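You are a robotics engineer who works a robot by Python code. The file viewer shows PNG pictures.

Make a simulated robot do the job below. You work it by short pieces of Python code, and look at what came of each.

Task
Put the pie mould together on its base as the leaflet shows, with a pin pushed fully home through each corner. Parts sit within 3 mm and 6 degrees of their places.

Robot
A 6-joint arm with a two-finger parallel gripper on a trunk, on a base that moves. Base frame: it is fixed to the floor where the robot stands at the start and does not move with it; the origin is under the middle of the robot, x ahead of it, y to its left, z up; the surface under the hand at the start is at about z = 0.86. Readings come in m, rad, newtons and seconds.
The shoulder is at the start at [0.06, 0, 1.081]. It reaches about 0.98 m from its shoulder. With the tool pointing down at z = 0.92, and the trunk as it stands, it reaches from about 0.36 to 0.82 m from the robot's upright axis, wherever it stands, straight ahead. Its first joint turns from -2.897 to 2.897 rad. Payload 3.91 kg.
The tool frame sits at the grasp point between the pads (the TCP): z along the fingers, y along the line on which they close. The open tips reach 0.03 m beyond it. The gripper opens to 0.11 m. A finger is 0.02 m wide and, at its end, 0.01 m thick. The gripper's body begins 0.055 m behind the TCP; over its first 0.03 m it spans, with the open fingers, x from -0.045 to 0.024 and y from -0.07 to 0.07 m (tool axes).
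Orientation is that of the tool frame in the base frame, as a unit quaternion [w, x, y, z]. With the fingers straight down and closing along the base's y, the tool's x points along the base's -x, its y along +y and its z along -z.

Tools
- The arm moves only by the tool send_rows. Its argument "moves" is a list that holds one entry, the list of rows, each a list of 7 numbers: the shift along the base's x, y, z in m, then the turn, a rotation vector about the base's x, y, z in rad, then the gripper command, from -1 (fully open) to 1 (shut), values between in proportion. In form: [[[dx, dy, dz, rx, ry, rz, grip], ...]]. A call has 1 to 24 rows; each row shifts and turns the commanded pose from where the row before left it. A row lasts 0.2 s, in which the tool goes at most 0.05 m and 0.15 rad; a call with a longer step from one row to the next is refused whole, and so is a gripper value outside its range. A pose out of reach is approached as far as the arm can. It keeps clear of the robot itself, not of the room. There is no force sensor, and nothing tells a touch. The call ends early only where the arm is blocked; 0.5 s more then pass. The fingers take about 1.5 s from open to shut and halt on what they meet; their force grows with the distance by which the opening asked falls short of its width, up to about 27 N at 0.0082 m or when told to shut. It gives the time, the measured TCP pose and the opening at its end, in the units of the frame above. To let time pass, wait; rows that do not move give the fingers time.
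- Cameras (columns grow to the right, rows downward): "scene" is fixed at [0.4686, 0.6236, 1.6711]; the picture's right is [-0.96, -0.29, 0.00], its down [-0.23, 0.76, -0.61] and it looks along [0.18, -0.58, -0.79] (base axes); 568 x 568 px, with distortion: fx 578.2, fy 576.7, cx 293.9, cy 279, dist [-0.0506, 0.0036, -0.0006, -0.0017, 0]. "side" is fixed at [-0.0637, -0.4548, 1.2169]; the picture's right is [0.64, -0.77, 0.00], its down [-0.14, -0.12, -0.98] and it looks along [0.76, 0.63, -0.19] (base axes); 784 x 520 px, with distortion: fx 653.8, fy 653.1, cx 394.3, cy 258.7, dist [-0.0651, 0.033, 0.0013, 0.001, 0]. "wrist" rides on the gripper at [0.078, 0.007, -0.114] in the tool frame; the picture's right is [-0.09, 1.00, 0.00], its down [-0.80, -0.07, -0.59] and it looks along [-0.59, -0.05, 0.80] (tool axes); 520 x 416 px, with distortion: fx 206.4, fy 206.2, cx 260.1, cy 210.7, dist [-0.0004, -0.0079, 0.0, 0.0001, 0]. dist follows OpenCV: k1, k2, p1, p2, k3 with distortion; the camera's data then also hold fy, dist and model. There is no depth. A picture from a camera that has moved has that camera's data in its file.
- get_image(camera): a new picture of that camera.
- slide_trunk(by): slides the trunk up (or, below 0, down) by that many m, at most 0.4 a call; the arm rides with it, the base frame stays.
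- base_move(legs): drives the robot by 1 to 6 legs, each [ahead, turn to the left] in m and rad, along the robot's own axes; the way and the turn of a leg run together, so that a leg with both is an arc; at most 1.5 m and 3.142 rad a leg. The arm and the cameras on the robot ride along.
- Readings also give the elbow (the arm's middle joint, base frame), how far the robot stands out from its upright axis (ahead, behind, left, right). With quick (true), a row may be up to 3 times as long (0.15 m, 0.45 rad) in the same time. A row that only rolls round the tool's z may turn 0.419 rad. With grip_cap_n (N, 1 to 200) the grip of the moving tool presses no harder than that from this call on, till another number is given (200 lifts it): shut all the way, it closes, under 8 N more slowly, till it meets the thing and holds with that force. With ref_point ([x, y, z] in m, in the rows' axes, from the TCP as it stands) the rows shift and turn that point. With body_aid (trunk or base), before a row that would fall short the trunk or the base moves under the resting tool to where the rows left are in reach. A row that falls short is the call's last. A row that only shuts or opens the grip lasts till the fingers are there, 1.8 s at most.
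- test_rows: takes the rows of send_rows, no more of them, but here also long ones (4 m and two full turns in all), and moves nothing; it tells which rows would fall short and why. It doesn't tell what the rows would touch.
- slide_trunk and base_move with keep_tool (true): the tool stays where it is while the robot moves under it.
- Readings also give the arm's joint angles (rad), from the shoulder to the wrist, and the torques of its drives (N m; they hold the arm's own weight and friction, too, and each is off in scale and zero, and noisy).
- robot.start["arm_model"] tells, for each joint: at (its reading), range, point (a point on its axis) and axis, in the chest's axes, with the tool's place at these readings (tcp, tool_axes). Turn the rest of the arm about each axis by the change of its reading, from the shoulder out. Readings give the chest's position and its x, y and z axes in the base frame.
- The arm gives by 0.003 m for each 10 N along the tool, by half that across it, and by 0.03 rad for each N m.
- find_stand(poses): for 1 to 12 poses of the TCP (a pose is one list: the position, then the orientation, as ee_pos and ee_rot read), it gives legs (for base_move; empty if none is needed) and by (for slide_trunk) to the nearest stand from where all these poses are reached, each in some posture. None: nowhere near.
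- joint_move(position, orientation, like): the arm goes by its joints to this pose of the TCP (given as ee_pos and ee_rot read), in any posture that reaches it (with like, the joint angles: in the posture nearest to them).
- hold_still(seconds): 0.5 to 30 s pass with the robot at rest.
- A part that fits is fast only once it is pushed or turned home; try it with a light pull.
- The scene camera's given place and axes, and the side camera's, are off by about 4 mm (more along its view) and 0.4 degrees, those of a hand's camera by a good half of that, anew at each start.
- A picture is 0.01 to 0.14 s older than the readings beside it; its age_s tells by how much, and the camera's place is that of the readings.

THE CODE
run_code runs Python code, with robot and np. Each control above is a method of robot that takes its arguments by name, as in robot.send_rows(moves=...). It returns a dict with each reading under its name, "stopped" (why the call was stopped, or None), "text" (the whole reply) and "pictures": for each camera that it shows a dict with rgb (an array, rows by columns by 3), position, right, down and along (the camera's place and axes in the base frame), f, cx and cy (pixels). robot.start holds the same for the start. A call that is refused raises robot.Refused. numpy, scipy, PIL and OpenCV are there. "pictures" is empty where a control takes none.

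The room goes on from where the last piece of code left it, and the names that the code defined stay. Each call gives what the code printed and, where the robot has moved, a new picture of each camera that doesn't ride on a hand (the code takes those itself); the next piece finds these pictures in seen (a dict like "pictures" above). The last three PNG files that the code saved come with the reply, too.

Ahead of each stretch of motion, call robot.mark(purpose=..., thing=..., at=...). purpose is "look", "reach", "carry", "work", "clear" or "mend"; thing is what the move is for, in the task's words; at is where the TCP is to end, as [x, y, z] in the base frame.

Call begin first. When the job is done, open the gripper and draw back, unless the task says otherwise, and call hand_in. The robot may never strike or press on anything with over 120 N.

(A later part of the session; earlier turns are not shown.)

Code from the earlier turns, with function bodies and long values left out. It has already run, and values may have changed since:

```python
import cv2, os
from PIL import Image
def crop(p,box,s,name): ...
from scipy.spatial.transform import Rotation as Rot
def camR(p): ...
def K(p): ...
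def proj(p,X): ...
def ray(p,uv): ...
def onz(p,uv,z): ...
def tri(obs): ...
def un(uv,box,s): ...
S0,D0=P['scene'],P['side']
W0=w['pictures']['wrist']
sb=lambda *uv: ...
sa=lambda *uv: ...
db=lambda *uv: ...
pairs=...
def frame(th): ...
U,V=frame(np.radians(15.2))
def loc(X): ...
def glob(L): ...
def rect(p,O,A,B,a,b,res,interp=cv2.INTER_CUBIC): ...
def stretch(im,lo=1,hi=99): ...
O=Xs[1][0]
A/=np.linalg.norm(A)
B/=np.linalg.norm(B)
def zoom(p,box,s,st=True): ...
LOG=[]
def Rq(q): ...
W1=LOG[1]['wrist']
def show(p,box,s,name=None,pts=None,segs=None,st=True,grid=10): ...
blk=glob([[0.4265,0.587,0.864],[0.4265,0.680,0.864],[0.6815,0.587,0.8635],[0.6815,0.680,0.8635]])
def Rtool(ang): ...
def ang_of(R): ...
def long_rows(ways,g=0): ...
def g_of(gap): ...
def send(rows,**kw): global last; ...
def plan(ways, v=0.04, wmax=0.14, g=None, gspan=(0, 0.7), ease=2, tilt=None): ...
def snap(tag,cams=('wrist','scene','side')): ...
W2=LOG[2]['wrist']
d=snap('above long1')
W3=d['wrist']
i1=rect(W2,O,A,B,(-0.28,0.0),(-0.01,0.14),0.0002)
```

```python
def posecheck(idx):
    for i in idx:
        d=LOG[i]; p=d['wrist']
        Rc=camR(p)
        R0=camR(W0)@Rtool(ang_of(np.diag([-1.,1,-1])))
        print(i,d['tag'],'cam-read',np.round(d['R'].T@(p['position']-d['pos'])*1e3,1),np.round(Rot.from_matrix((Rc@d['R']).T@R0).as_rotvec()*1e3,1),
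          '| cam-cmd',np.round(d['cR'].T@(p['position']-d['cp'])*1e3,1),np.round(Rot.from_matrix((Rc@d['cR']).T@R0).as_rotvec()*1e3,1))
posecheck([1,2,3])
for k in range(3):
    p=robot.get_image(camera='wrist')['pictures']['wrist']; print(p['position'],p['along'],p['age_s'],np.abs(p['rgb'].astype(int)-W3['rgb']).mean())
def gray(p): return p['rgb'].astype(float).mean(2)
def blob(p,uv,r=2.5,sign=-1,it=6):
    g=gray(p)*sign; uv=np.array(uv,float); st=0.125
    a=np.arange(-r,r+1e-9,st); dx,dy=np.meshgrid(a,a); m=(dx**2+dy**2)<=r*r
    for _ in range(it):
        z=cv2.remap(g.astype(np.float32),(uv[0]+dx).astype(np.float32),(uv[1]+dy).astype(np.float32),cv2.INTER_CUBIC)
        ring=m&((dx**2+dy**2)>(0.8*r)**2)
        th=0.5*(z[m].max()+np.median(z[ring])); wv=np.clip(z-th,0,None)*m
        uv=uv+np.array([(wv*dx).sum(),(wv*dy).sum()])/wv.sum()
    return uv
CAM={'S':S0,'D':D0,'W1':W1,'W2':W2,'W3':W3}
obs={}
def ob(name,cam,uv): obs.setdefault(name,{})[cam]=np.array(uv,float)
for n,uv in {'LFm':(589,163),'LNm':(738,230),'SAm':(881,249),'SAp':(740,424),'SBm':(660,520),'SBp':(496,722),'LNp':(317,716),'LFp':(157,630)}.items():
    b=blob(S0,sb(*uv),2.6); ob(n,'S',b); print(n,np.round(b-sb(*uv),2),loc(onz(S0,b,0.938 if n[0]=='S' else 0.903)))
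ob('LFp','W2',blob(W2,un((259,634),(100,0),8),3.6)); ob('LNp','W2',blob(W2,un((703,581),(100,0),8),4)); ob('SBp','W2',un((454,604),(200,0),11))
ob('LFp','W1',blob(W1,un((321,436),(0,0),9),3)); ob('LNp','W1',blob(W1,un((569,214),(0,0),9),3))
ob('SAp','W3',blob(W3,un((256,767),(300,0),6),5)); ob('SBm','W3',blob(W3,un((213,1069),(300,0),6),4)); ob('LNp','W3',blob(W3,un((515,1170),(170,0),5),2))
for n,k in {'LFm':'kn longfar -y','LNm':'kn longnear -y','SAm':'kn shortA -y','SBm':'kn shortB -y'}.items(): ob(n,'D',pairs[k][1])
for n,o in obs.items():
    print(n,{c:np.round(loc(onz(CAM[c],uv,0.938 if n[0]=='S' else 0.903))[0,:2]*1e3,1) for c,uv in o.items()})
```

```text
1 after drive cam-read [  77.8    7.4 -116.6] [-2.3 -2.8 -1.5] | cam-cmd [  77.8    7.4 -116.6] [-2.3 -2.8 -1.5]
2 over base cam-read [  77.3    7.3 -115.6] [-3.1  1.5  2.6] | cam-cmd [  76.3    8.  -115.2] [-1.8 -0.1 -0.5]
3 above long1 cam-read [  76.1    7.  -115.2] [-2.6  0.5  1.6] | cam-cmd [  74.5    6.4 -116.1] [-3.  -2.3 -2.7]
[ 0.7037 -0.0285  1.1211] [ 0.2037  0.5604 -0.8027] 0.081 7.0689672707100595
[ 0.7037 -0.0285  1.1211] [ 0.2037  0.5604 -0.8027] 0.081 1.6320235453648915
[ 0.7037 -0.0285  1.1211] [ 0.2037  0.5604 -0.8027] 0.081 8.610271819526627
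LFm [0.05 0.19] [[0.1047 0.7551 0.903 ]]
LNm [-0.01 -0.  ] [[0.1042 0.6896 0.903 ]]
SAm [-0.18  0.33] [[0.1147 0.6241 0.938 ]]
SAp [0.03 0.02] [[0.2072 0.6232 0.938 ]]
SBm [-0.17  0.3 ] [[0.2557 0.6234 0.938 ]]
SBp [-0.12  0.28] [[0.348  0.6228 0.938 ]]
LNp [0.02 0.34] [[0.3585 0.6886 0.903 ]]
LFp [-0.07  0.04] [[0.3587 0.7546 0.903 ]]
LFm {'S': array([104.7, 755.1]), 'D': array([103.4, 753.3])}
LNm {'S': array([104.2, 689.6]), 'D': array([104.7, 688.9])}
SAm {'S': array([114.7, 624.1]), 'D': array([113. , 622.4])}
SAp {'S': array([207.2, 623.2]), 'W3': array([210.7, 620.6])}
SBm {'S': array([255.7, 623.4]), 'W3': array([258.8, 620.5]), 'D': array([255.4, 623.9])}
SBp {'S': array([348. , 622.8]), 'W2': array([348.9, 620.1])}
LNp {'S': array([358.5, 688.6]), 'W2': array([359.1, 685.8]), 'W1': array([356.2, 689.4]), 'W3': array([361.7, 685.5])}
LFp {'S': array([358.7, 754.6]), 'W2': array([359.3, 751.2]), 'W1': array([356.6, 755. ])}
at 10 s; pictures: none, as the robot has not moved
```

```python
# nominal camera in tool frame (mean of readings)
HE_p=np.array([0.0772,0.0071,-0.1155]); 
HE_R=Rot.from_matrix(np.array([camR(d['wrist'])@d['R'] for d in LOG])).mean().as_matrix()  # rows: right,down,along in tool axes
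def toolcam(p,hp=None,hR=None):
    hp=HE_p if hp is None else hp; hR=HE_R if hR is None else hR
    q=dict(p); q['position']=hp; q['right'],q['down'],q['along']=hR; return q
def finger_segs(gap):
    sg=[]
    for s in (-1,1):
        y=s*gap/2; y2=s*(gap/2+0.01)
        sg+=[((0.01,y,0.03),(0.01,y,-0.04)),((-0.01,y,0.03),(-0.01,y,-0.04)),((0.01,y,0.03),(0.01,y2,0.03)),((0.01,y,0.03),(-0.01,y,0.03)),((0.01,y2,0.03),(0.01,y2,0.01))]
    return sg
show(toolcam(W3),(195,160,330,245),9,'a.png',segs=finger_segs(0.03))
show(toolcam(W2),(160,155,370,245),6,'b.png',segs=finger_segs(0.07))
show(toolcam(W1),(120,150,420,250),4,'c.png',segs=finger_segs(0.11))
```

```text
at 10 s; pictures: a.png, b.png, c.png
```

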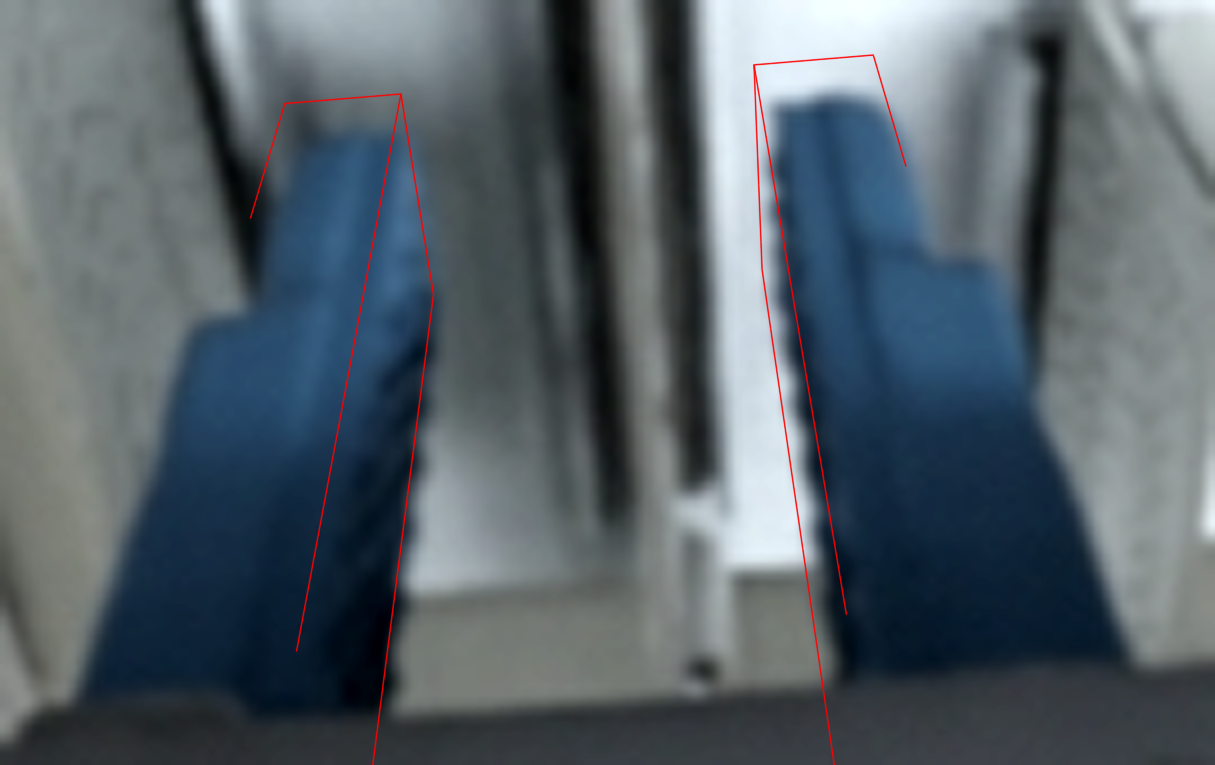

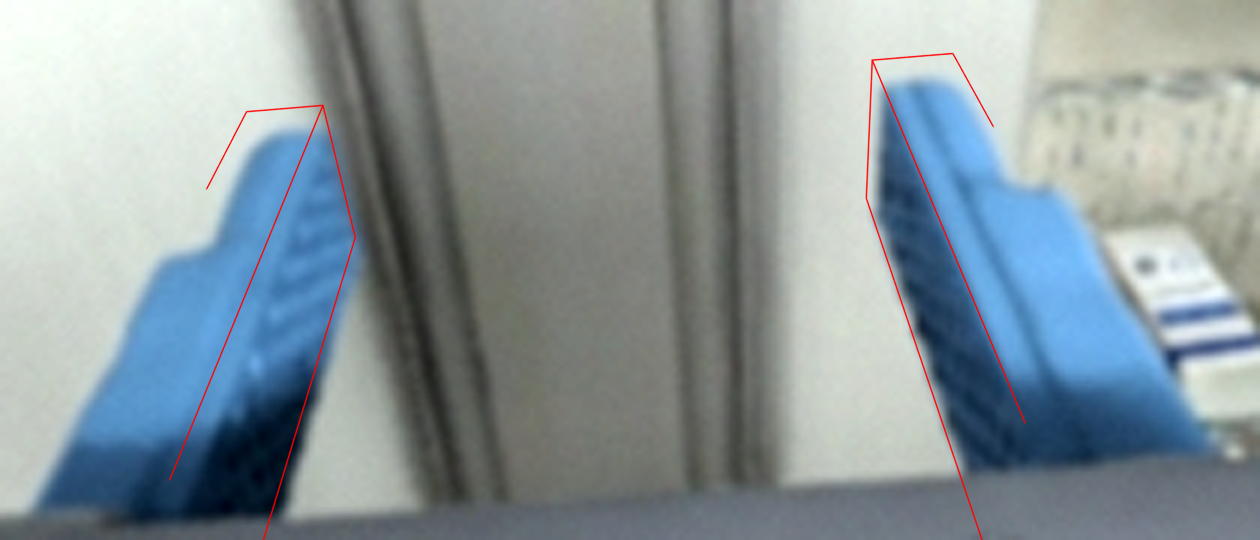

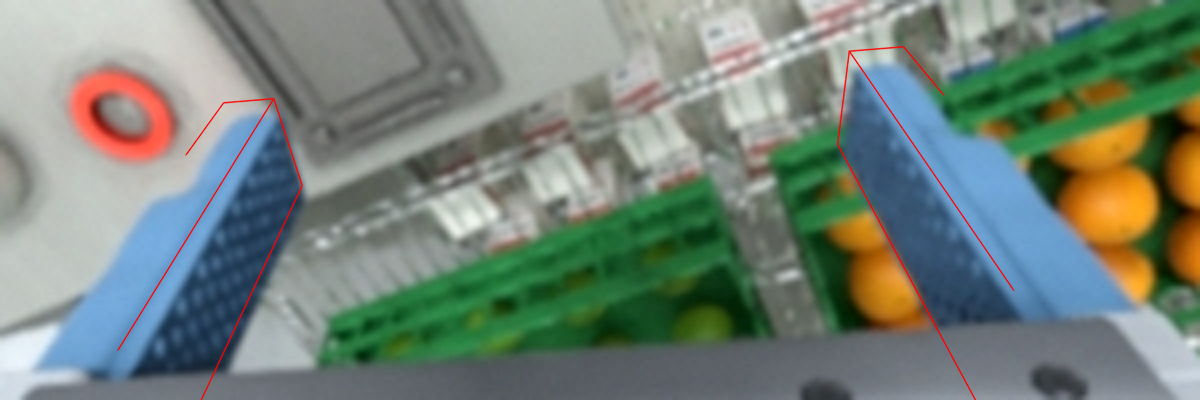

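```python
send(plan([(0.2312,0.691,0.975,-90),(0.2308,0.691,0.932,-90)],v=0.03,g=g_of(0.016),gspan=(0.2,1),ease=1))
d=snap('astride long1'); W4=d['wrist']; posecheck([4])
crop(W4,(0,0,520,280),3,'a.png')
show(toolcam(W4),(195,130,330,245),9,'b.png',segs=finger_segs(0.016)+[((0.09,0,-0.01),(-0.01,0,-0.01))])
```

```text
t 11.4 stopped None cmd [0.2308 0.691  0.932 ] ang -90.00 err mm [-0.  -1.1 -0.4] rot mrad [0.4 2.8 4.3] gap 0.0166
snap 4 astride long1 loc [0.2308 0.6899 0.9316] gap 0.0166
4 astride long1 cam-read [  77.6    5.2 -114.6] [-1.1  2.   0.6] | cam-cmd [  78.     5.9 -114. ] [-1.5 -0.8 -3.7]
at 11 s; pictures: scene, side, a.png, b.png
```

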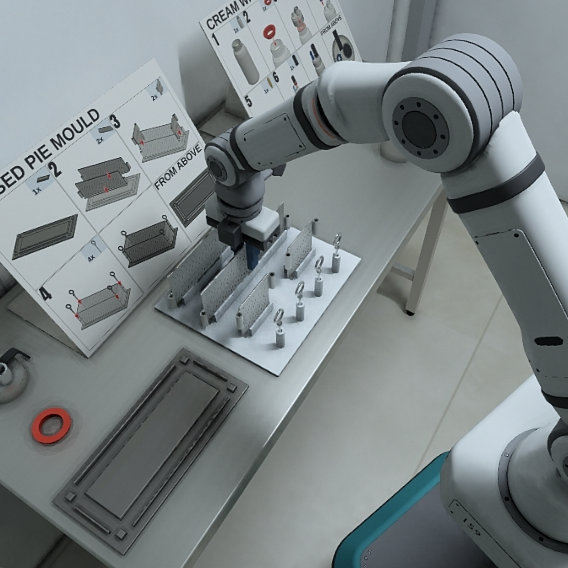

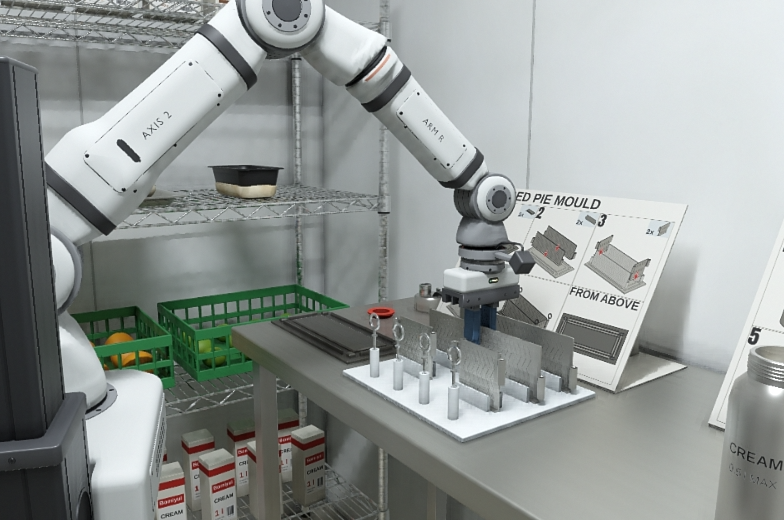

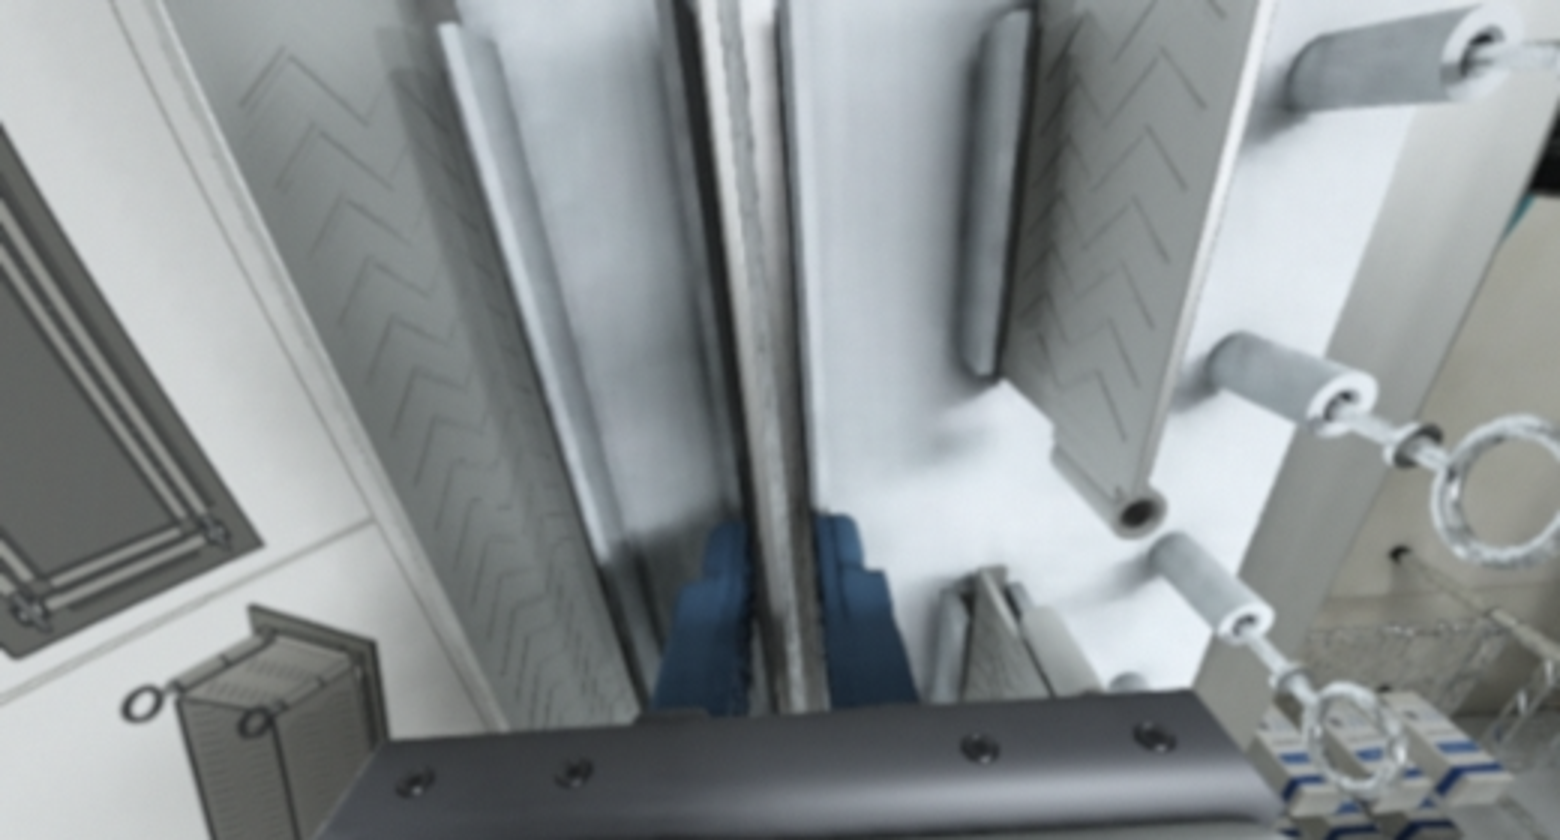

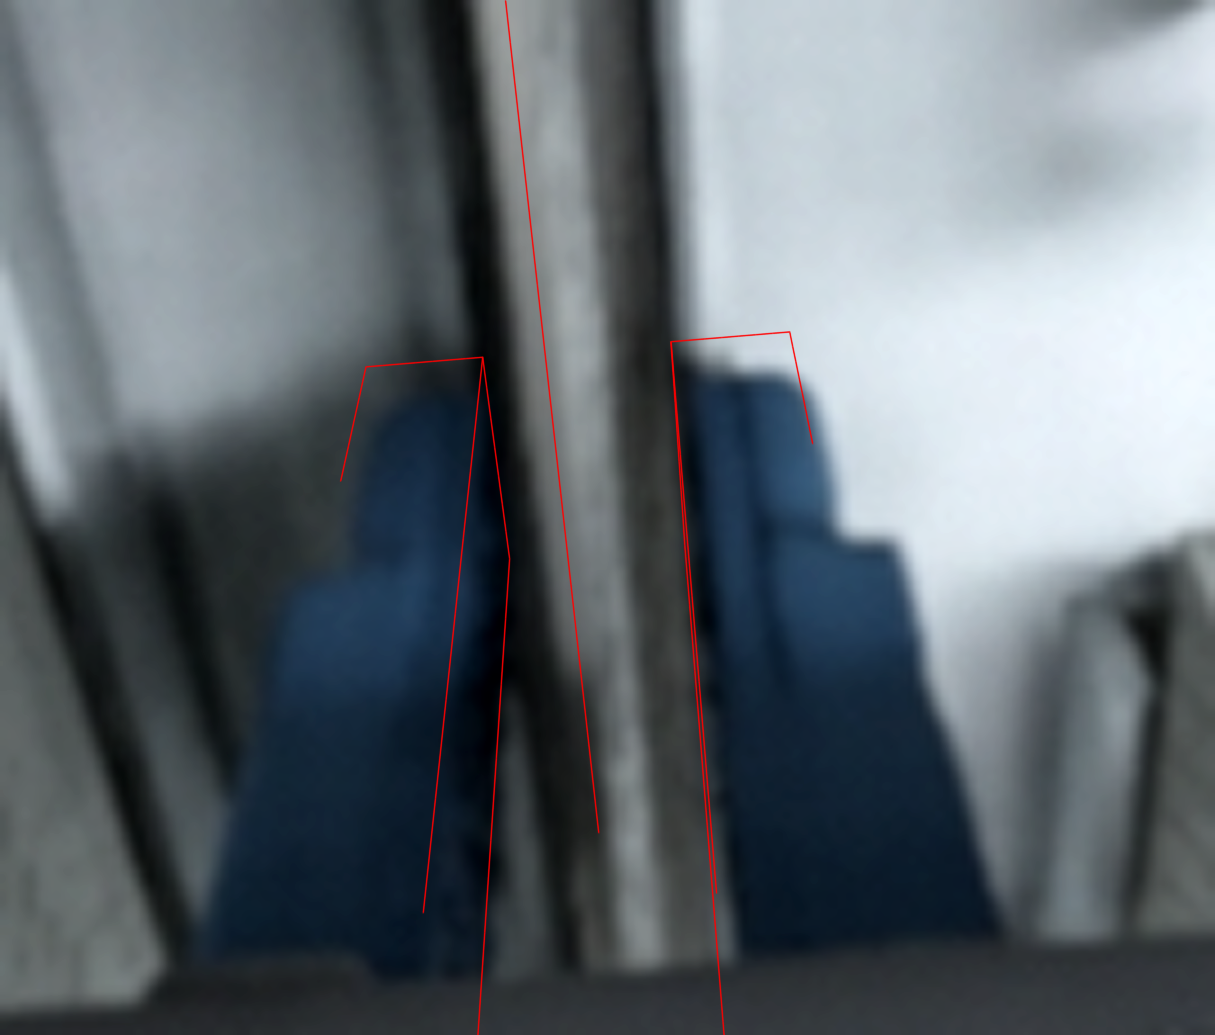

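```python
send([[0,0,0,0,0,0,1.0]])
d=snap('grip long1'); W5=d['wrist']; posecheck([5]); print(d['tau'],LOG[4]['tau'])
crop(W5,(0,0,520,280),3,'a.png')
Image.fromarray(np.hstack([show(toolcam(W4),(215,0,295,245),5),show(toolcam(W5),(215,0,295,245),5)])).save('b.png')
```

```text
t 12.2 stopped None cmd [0.2308 0.691  0.932 ] ang -90.00 err mm [-0.5 -0.5  0.3] rot mrad [0.  0.  5.9] gap 0.0028
snap 5 grip long1 loc [0.2303 0.6905 0.9323] gap 0.0028
5 grip long1 cam-read [  78.4    7.8 -114.4] [-1.8 -2.6  1.1] | cam-cmd [  79.     7.9 -114.7] [-1.8 -2.6 -4.8]
[-0.02, -20.96, -0.41, -6.94, 0.12, 0.02, 0.01] [0.5, -21.11, -0.47, -6.89, 0.11, -0.11, -0.06]
at 12 s; pictures: scene, side, a.png, b.png
```

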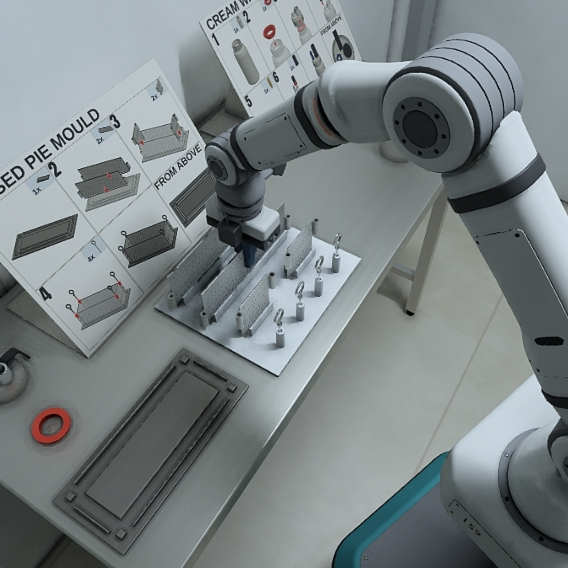

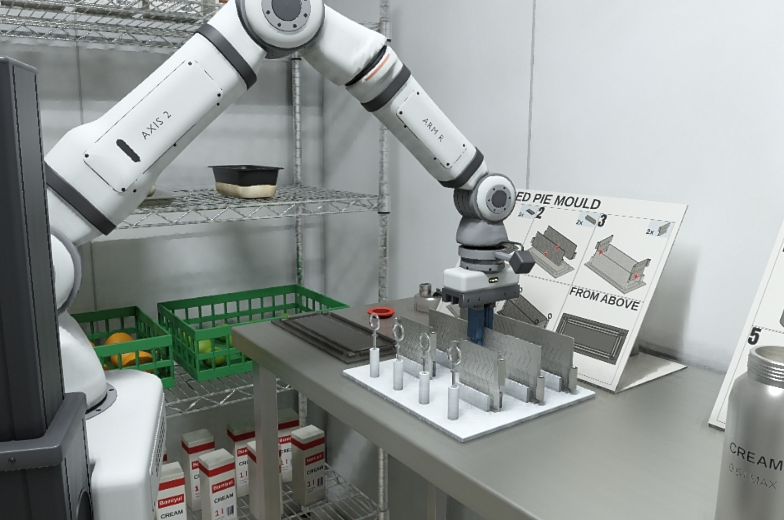

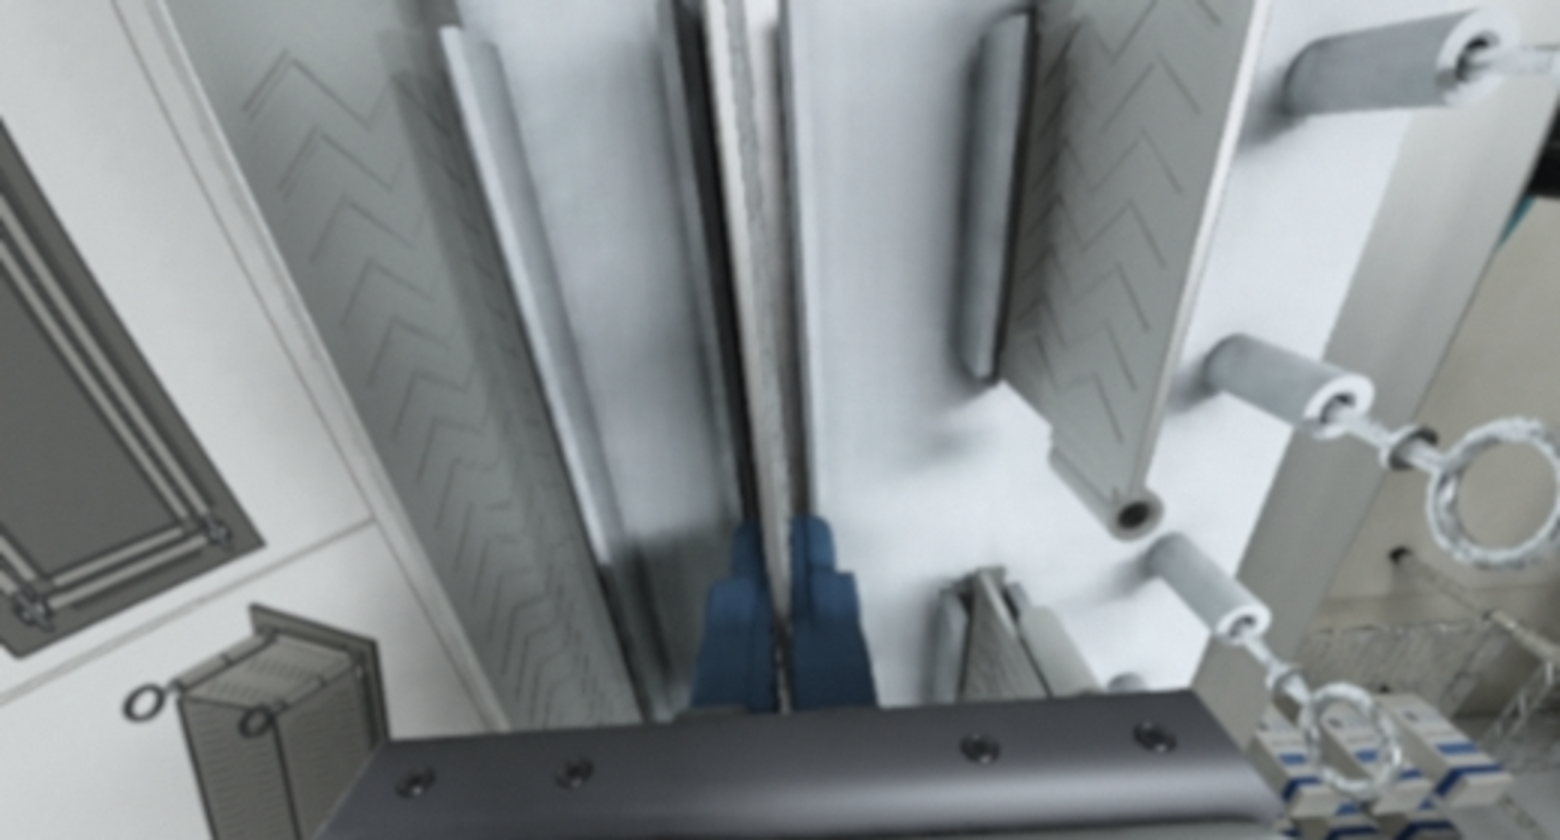

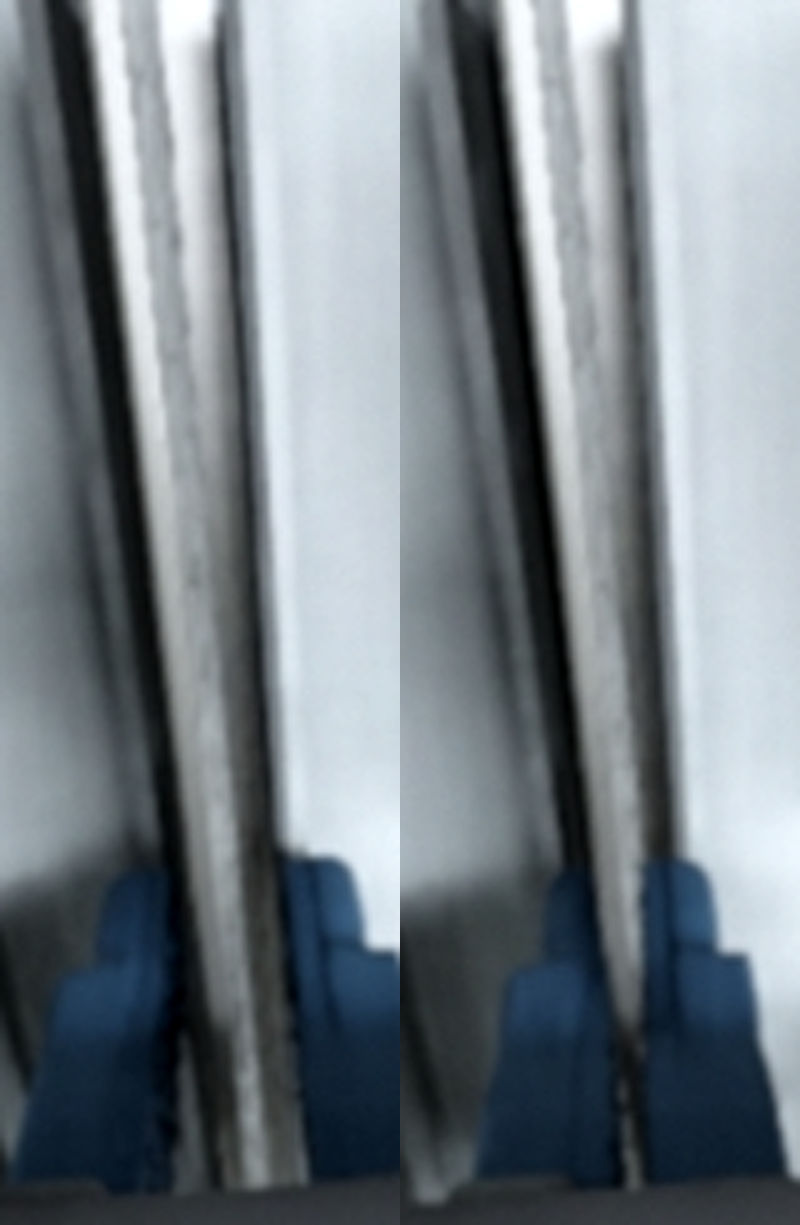

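```python
robot.mark(purpose='carry',thing='first long wall',at=glob([0.5534,0.5894,0.929]).tolist())
send(plan([(0.2308,0.691,0.975,-90),(0.28,0.689,1.03,-90),(0.47,0.625,1.03,-90),(0.545,0.592,0.99,-90),(0.5534,0.5894,0.952,-90)]))
d=snap('hover long1'); W6=d['wrist']; posecheck([6]); print(d['tau'])
crop(W6,(0,0,520,280),3,'a.png')
show(d['scene'],(60,340,270,560),5,'b.png'); show(d['side'],(250,230,450,380),6,'c.png')
```

```text
t 15.5 stopped None cmd [0.5534 0.5894 0.952 ] ang -90.00 err mm [-1.3 -0.6 -0.3] rot mrad [0.  0.  4.3] gap 0.0027
snap 6 hover long1 loc [0.5521 0.5888 0.9517] gap 0.0027
6 hover long1 cam-read [  77.1    7.6 -115.7] [-1.7 -1.9  1.5] | cam-cmd [  78.4    7.8 -115.4] [-1.7 -1.9 -2.8]
[0.3, -18.94, -0.21, -7.13, 0.13, -0.05, -0.08]
at 15 s; pictures: scene, side, a.png, b.png, c.png
```

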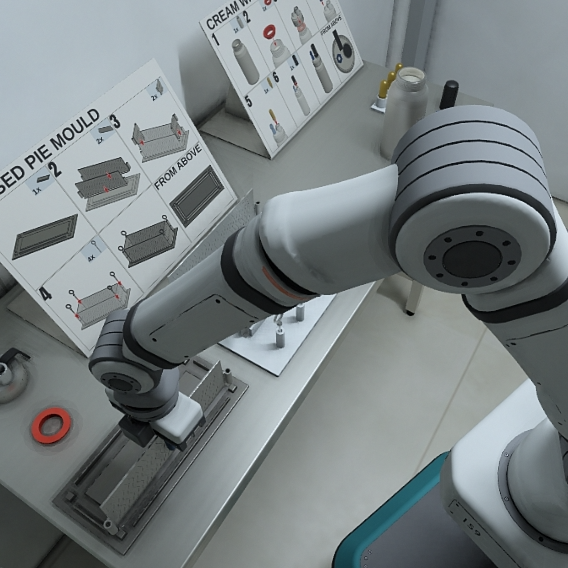

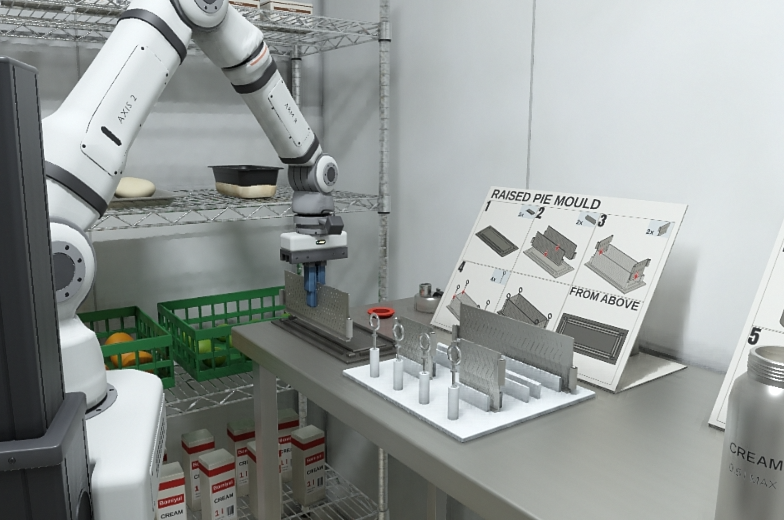

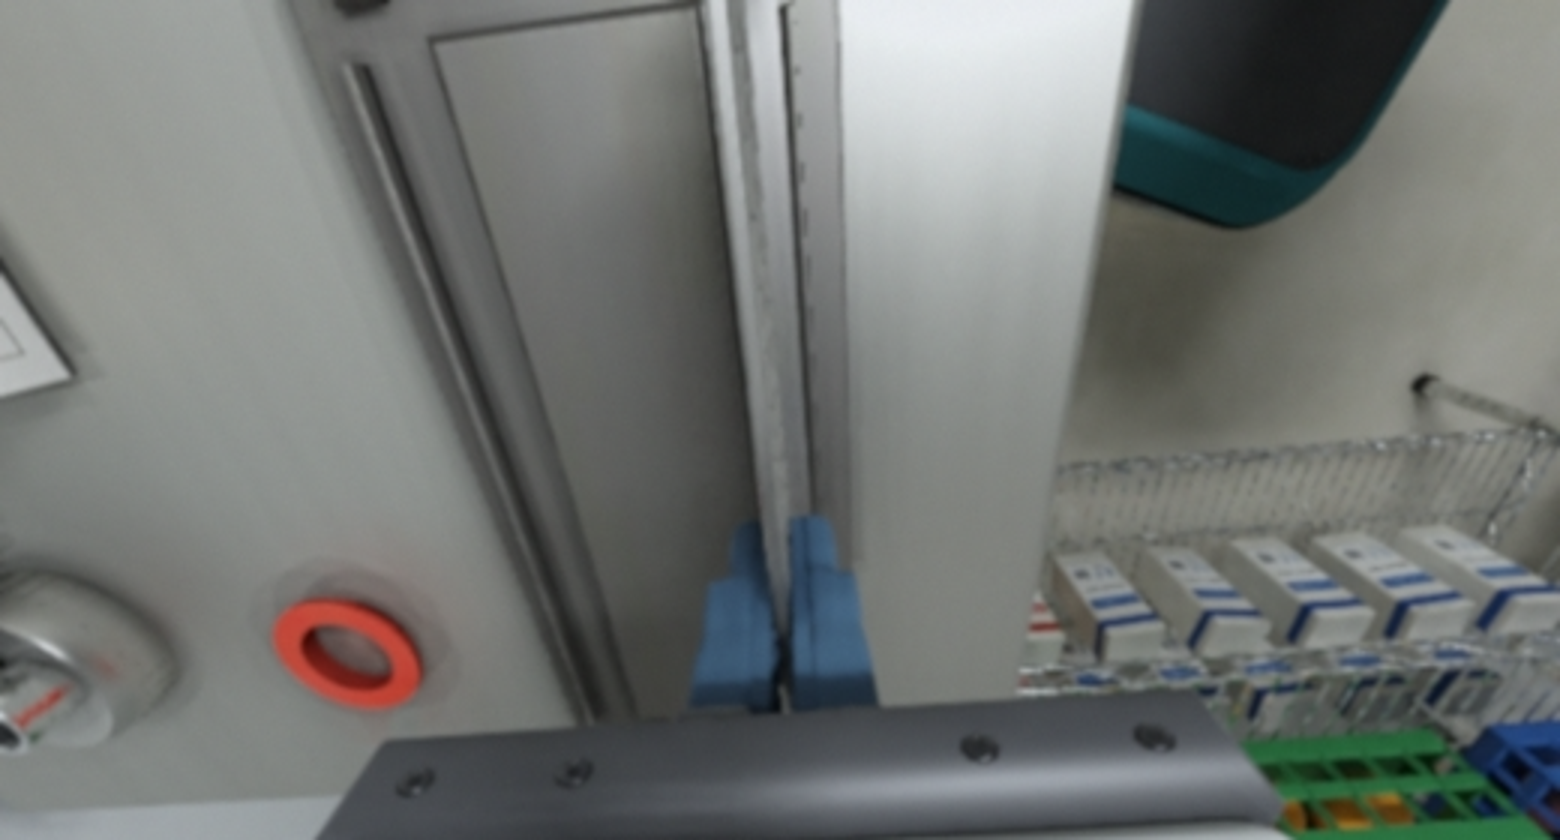

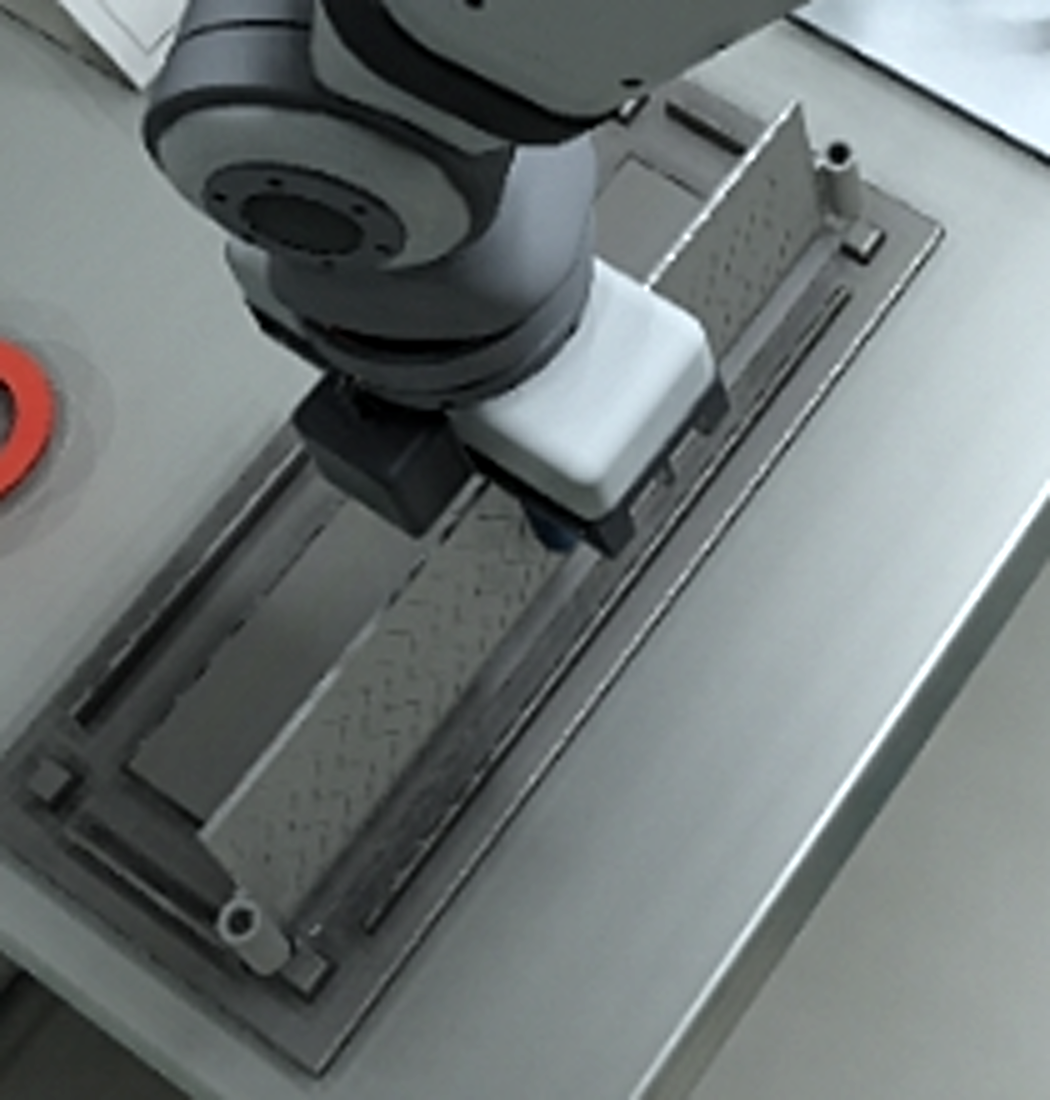

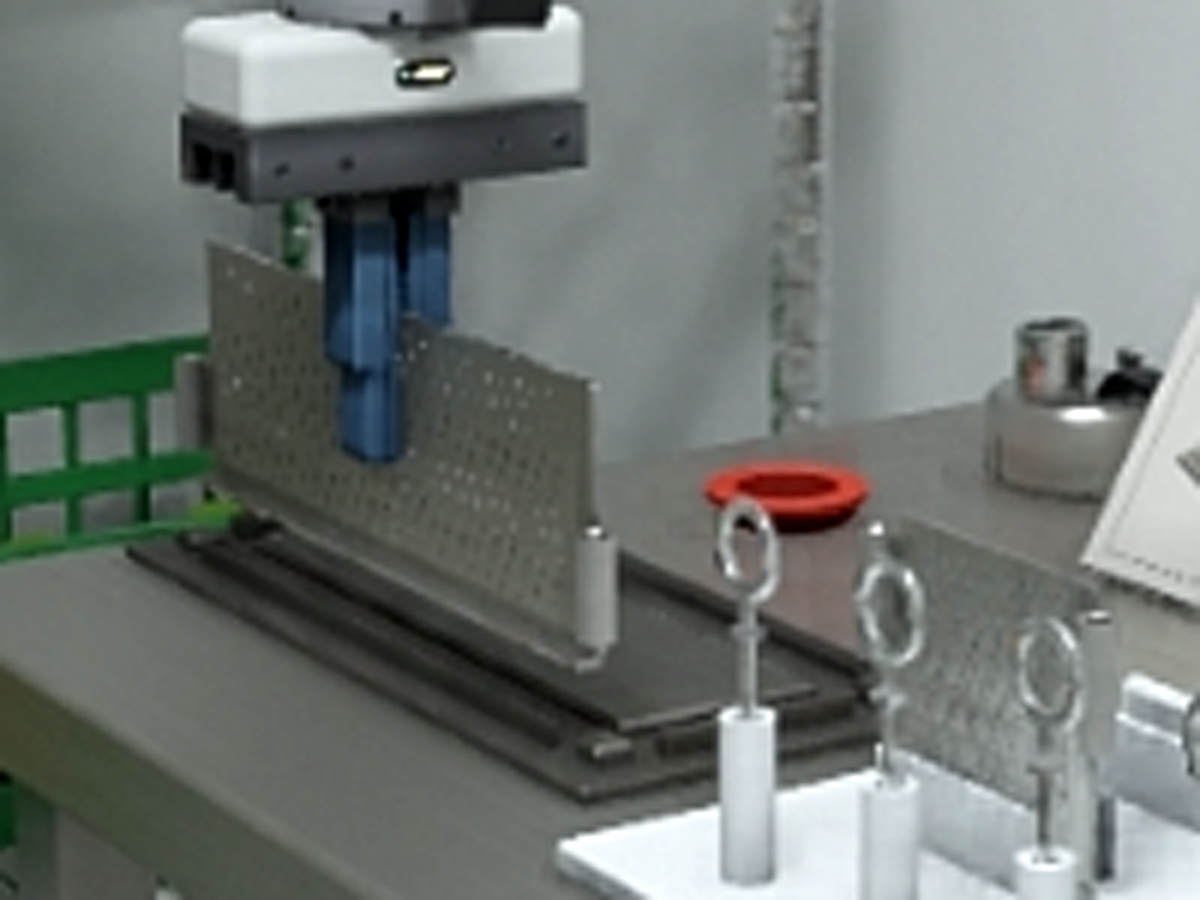

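```python
import matplotlib; matplotlib.use('Agg'); import matplotlib.pyplot as plt
def prof_v(p,z,ur,vr,res=0.0001):
    im=rect(p,[0,0,z],V,U,vr,ur,res).astype(float).mean(2); return np.arange(vr[0],vr[1],res)[:im.shape[1]],im.mean(0)
fig,ax=plt.subplots(4,1,figsize=(16,12))
for ur in [(0.45,0.47),(0.49,0.51),(0.54,0.56),(0.585,0.60)]:
    a,b=prof_v(W6,0.864,ur,(0.555,0.705)); ax[0].plot(a*1e3,b,label=str(ur))
    a,b=prof_v(W2,0.864,ur,(0.555,0.705)); ax[1].plot(a*1e3,b)
    a,b=prof_v(S0,0.864,ur,(0.555,0.705)); ax[2].plot(a*1e3,b)
    a,b=prof_v(W6,0.8835,ur,(0.555,0.705)); ax[3].plot(a*1e3,b)
for x in ax: x.set_xticks(np.arange(555,706,5)); x.grid()
ax[0].legend(); plt.tight_layout(); plt.savefig('a.png',dpi=90); plt.close()
S6=LOG[6]['scene']; D6=LOG[6]['side']
km=blob(S6,un((840,154),(60,340),5),2.6); kp=blob(S6,un((240,920),(60,340),5),2.8)
for z in (0.921,0.923): print(z,loc(onz(S6,km,z)),loc(onz(S6,kp,z)))
for a,b in [(km,un((598,534),(250,230),6)),(kp,un((190,358),(250,230),6)),(un((797,102),(60,340),5),un((591,381),(250,230),6)),(un((202,832),(60,340),5),un((210,241),(250,230),6))]:
    X,e=tri([(S6,a),(D6,b)]); print(loc(X),e)
show(W6,(100,0,300,70),7,'b.png')
```

```text
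Traceback (most recent call last):
  File "code18", line 2, in <module>
    import matplotlib; matplotlib.use('Agg'); import matplotlib.pyplot as plt
    ^^^^^^^^^^^^^^^^^
ModuleNotFoundError: No module named 'matplotlib'
at 15 s; pictures: none, as the robot has not moved
```

```python
def prof_v(p,z,ur,vr,res=0.0001):
    im=rect(p,[0,0,z],V,U,vr,ur,res).astype(float).mean(2); return np.arange(vr[0],vr[1],res)[:im.shape[1]]*1e3,im.mean(0)
def prof_u(p,z,ur,vr,res=0.0001):
    im=rect(p,[0,0,z],U,V,ur,vr,res).astype(float).mean(2); return np.arange(ur[0],ur[1],res)[:im.shape[1]]*1e3,im.mean(0)
def plot(curves,w=1500,h=260,tick=5,title=''):
    im=np.full((h,w,3),255,np.uint8); x0=min(c[0][0] for c in curves); x1=max(c[0][-1] for c in curves)
    y0=min(c[1].min() for c in curves); y1=max(c[1].max() for c in curves)
    X=lambda x:(x-x0)/(x1-x0)*(w-1); Y=lambda y:(h-22)-(y-y0)/(y1-y0+1e-9)*(h-30)
    for t in np.arange(np.ceil(x0/tick)*tick,x1,tick):
        cv2.line(im,(int(X(t)),0),(int(X(t)),h-18),(210,210,210),1); cv2.putText(im,'%g'%t,(int(X(t))-14,h-4),0,0.42,(0,0,0),1,cv2.LINE_AA)
    cols=[(220,0,0),(0,150,0),(0,0,230),(0,0,0),(200,120,0),(160,0,160)]
    for i,(a,b) in enumerate(curves): cv2.polylines(im,[np.round(np.c_[X(a),Y(b)]*16).astype(np.int32)],False,cols[i%6],1,cv2.LINE_AA,4)
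    cv2.putText(im,title,(5,14),0,0.5,(0,0,0),1,cv2.LINE_AA); return im
def save(ims,name): Image.fromarray(np.vstack(ims)).save(name)
urs=[(0.45,0.47),(0.49,0.51),(0.54,0.56),(0.585,0.60)]
save([plot([prof_v(p,z,ur,(0.555,0.705)) for ur in urs],title=t) for p,z,t in [(W6,0.864,'W6'),(W2,0.864,'W2'),(S0,0.864,'S0'),(W6,0.8835,'W6 foot')]],'a.png')
S6=LOG[6]['scene']; D6=LOG[6]['side']
km=blob(S6,un((840,154),(60,340),5),2.6); kp=blob(S6,un((240,920),(60,340),5),2.8)
for z in (0.921,0.923): print(z,loc(onz(S6,km,z)),loc(onz(S6,kp,z)))
for a,b in [(km,un((598,534),(250,230),6)),(kp,un((190,358),(250,230),6)),(un((797,102),(60,340),5),un((591,381),(250,230),6)),(un((202,832),(60,340),5),un((210,241),(250,230),6))]:
    X,e=tri([(S6,a),(D6,b)]); print(loc(X),e)
show(W6,(100,0,300,70),7,'b.png')
```

```text
0.921 [[0.4292 0.5875 0.921 ]] [[0.6849 0.5866 0.921 ]]
0.923 [[0.43   0.5867 0.923 ]] [[0.685  0.5858 0.923 ]]
[0.4296 0.5874 0.9231] [array([-0.3, -0.5]), array([-0.4,  0.2])]
[0.6847 0.5868 0.9228] [array([-0.4, -0.6]), array([-0.4,  0.2])]
[0.4383 0.5909 0.9636] [array([-0.4, -0.6]), array([-0.5,  0.3])]
[0.6765 0.5922 0.9626] [array([-0.1, -0.1]), array([-0.1,  0. ])]
at 15 s; pictures: a.png, b.png
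```

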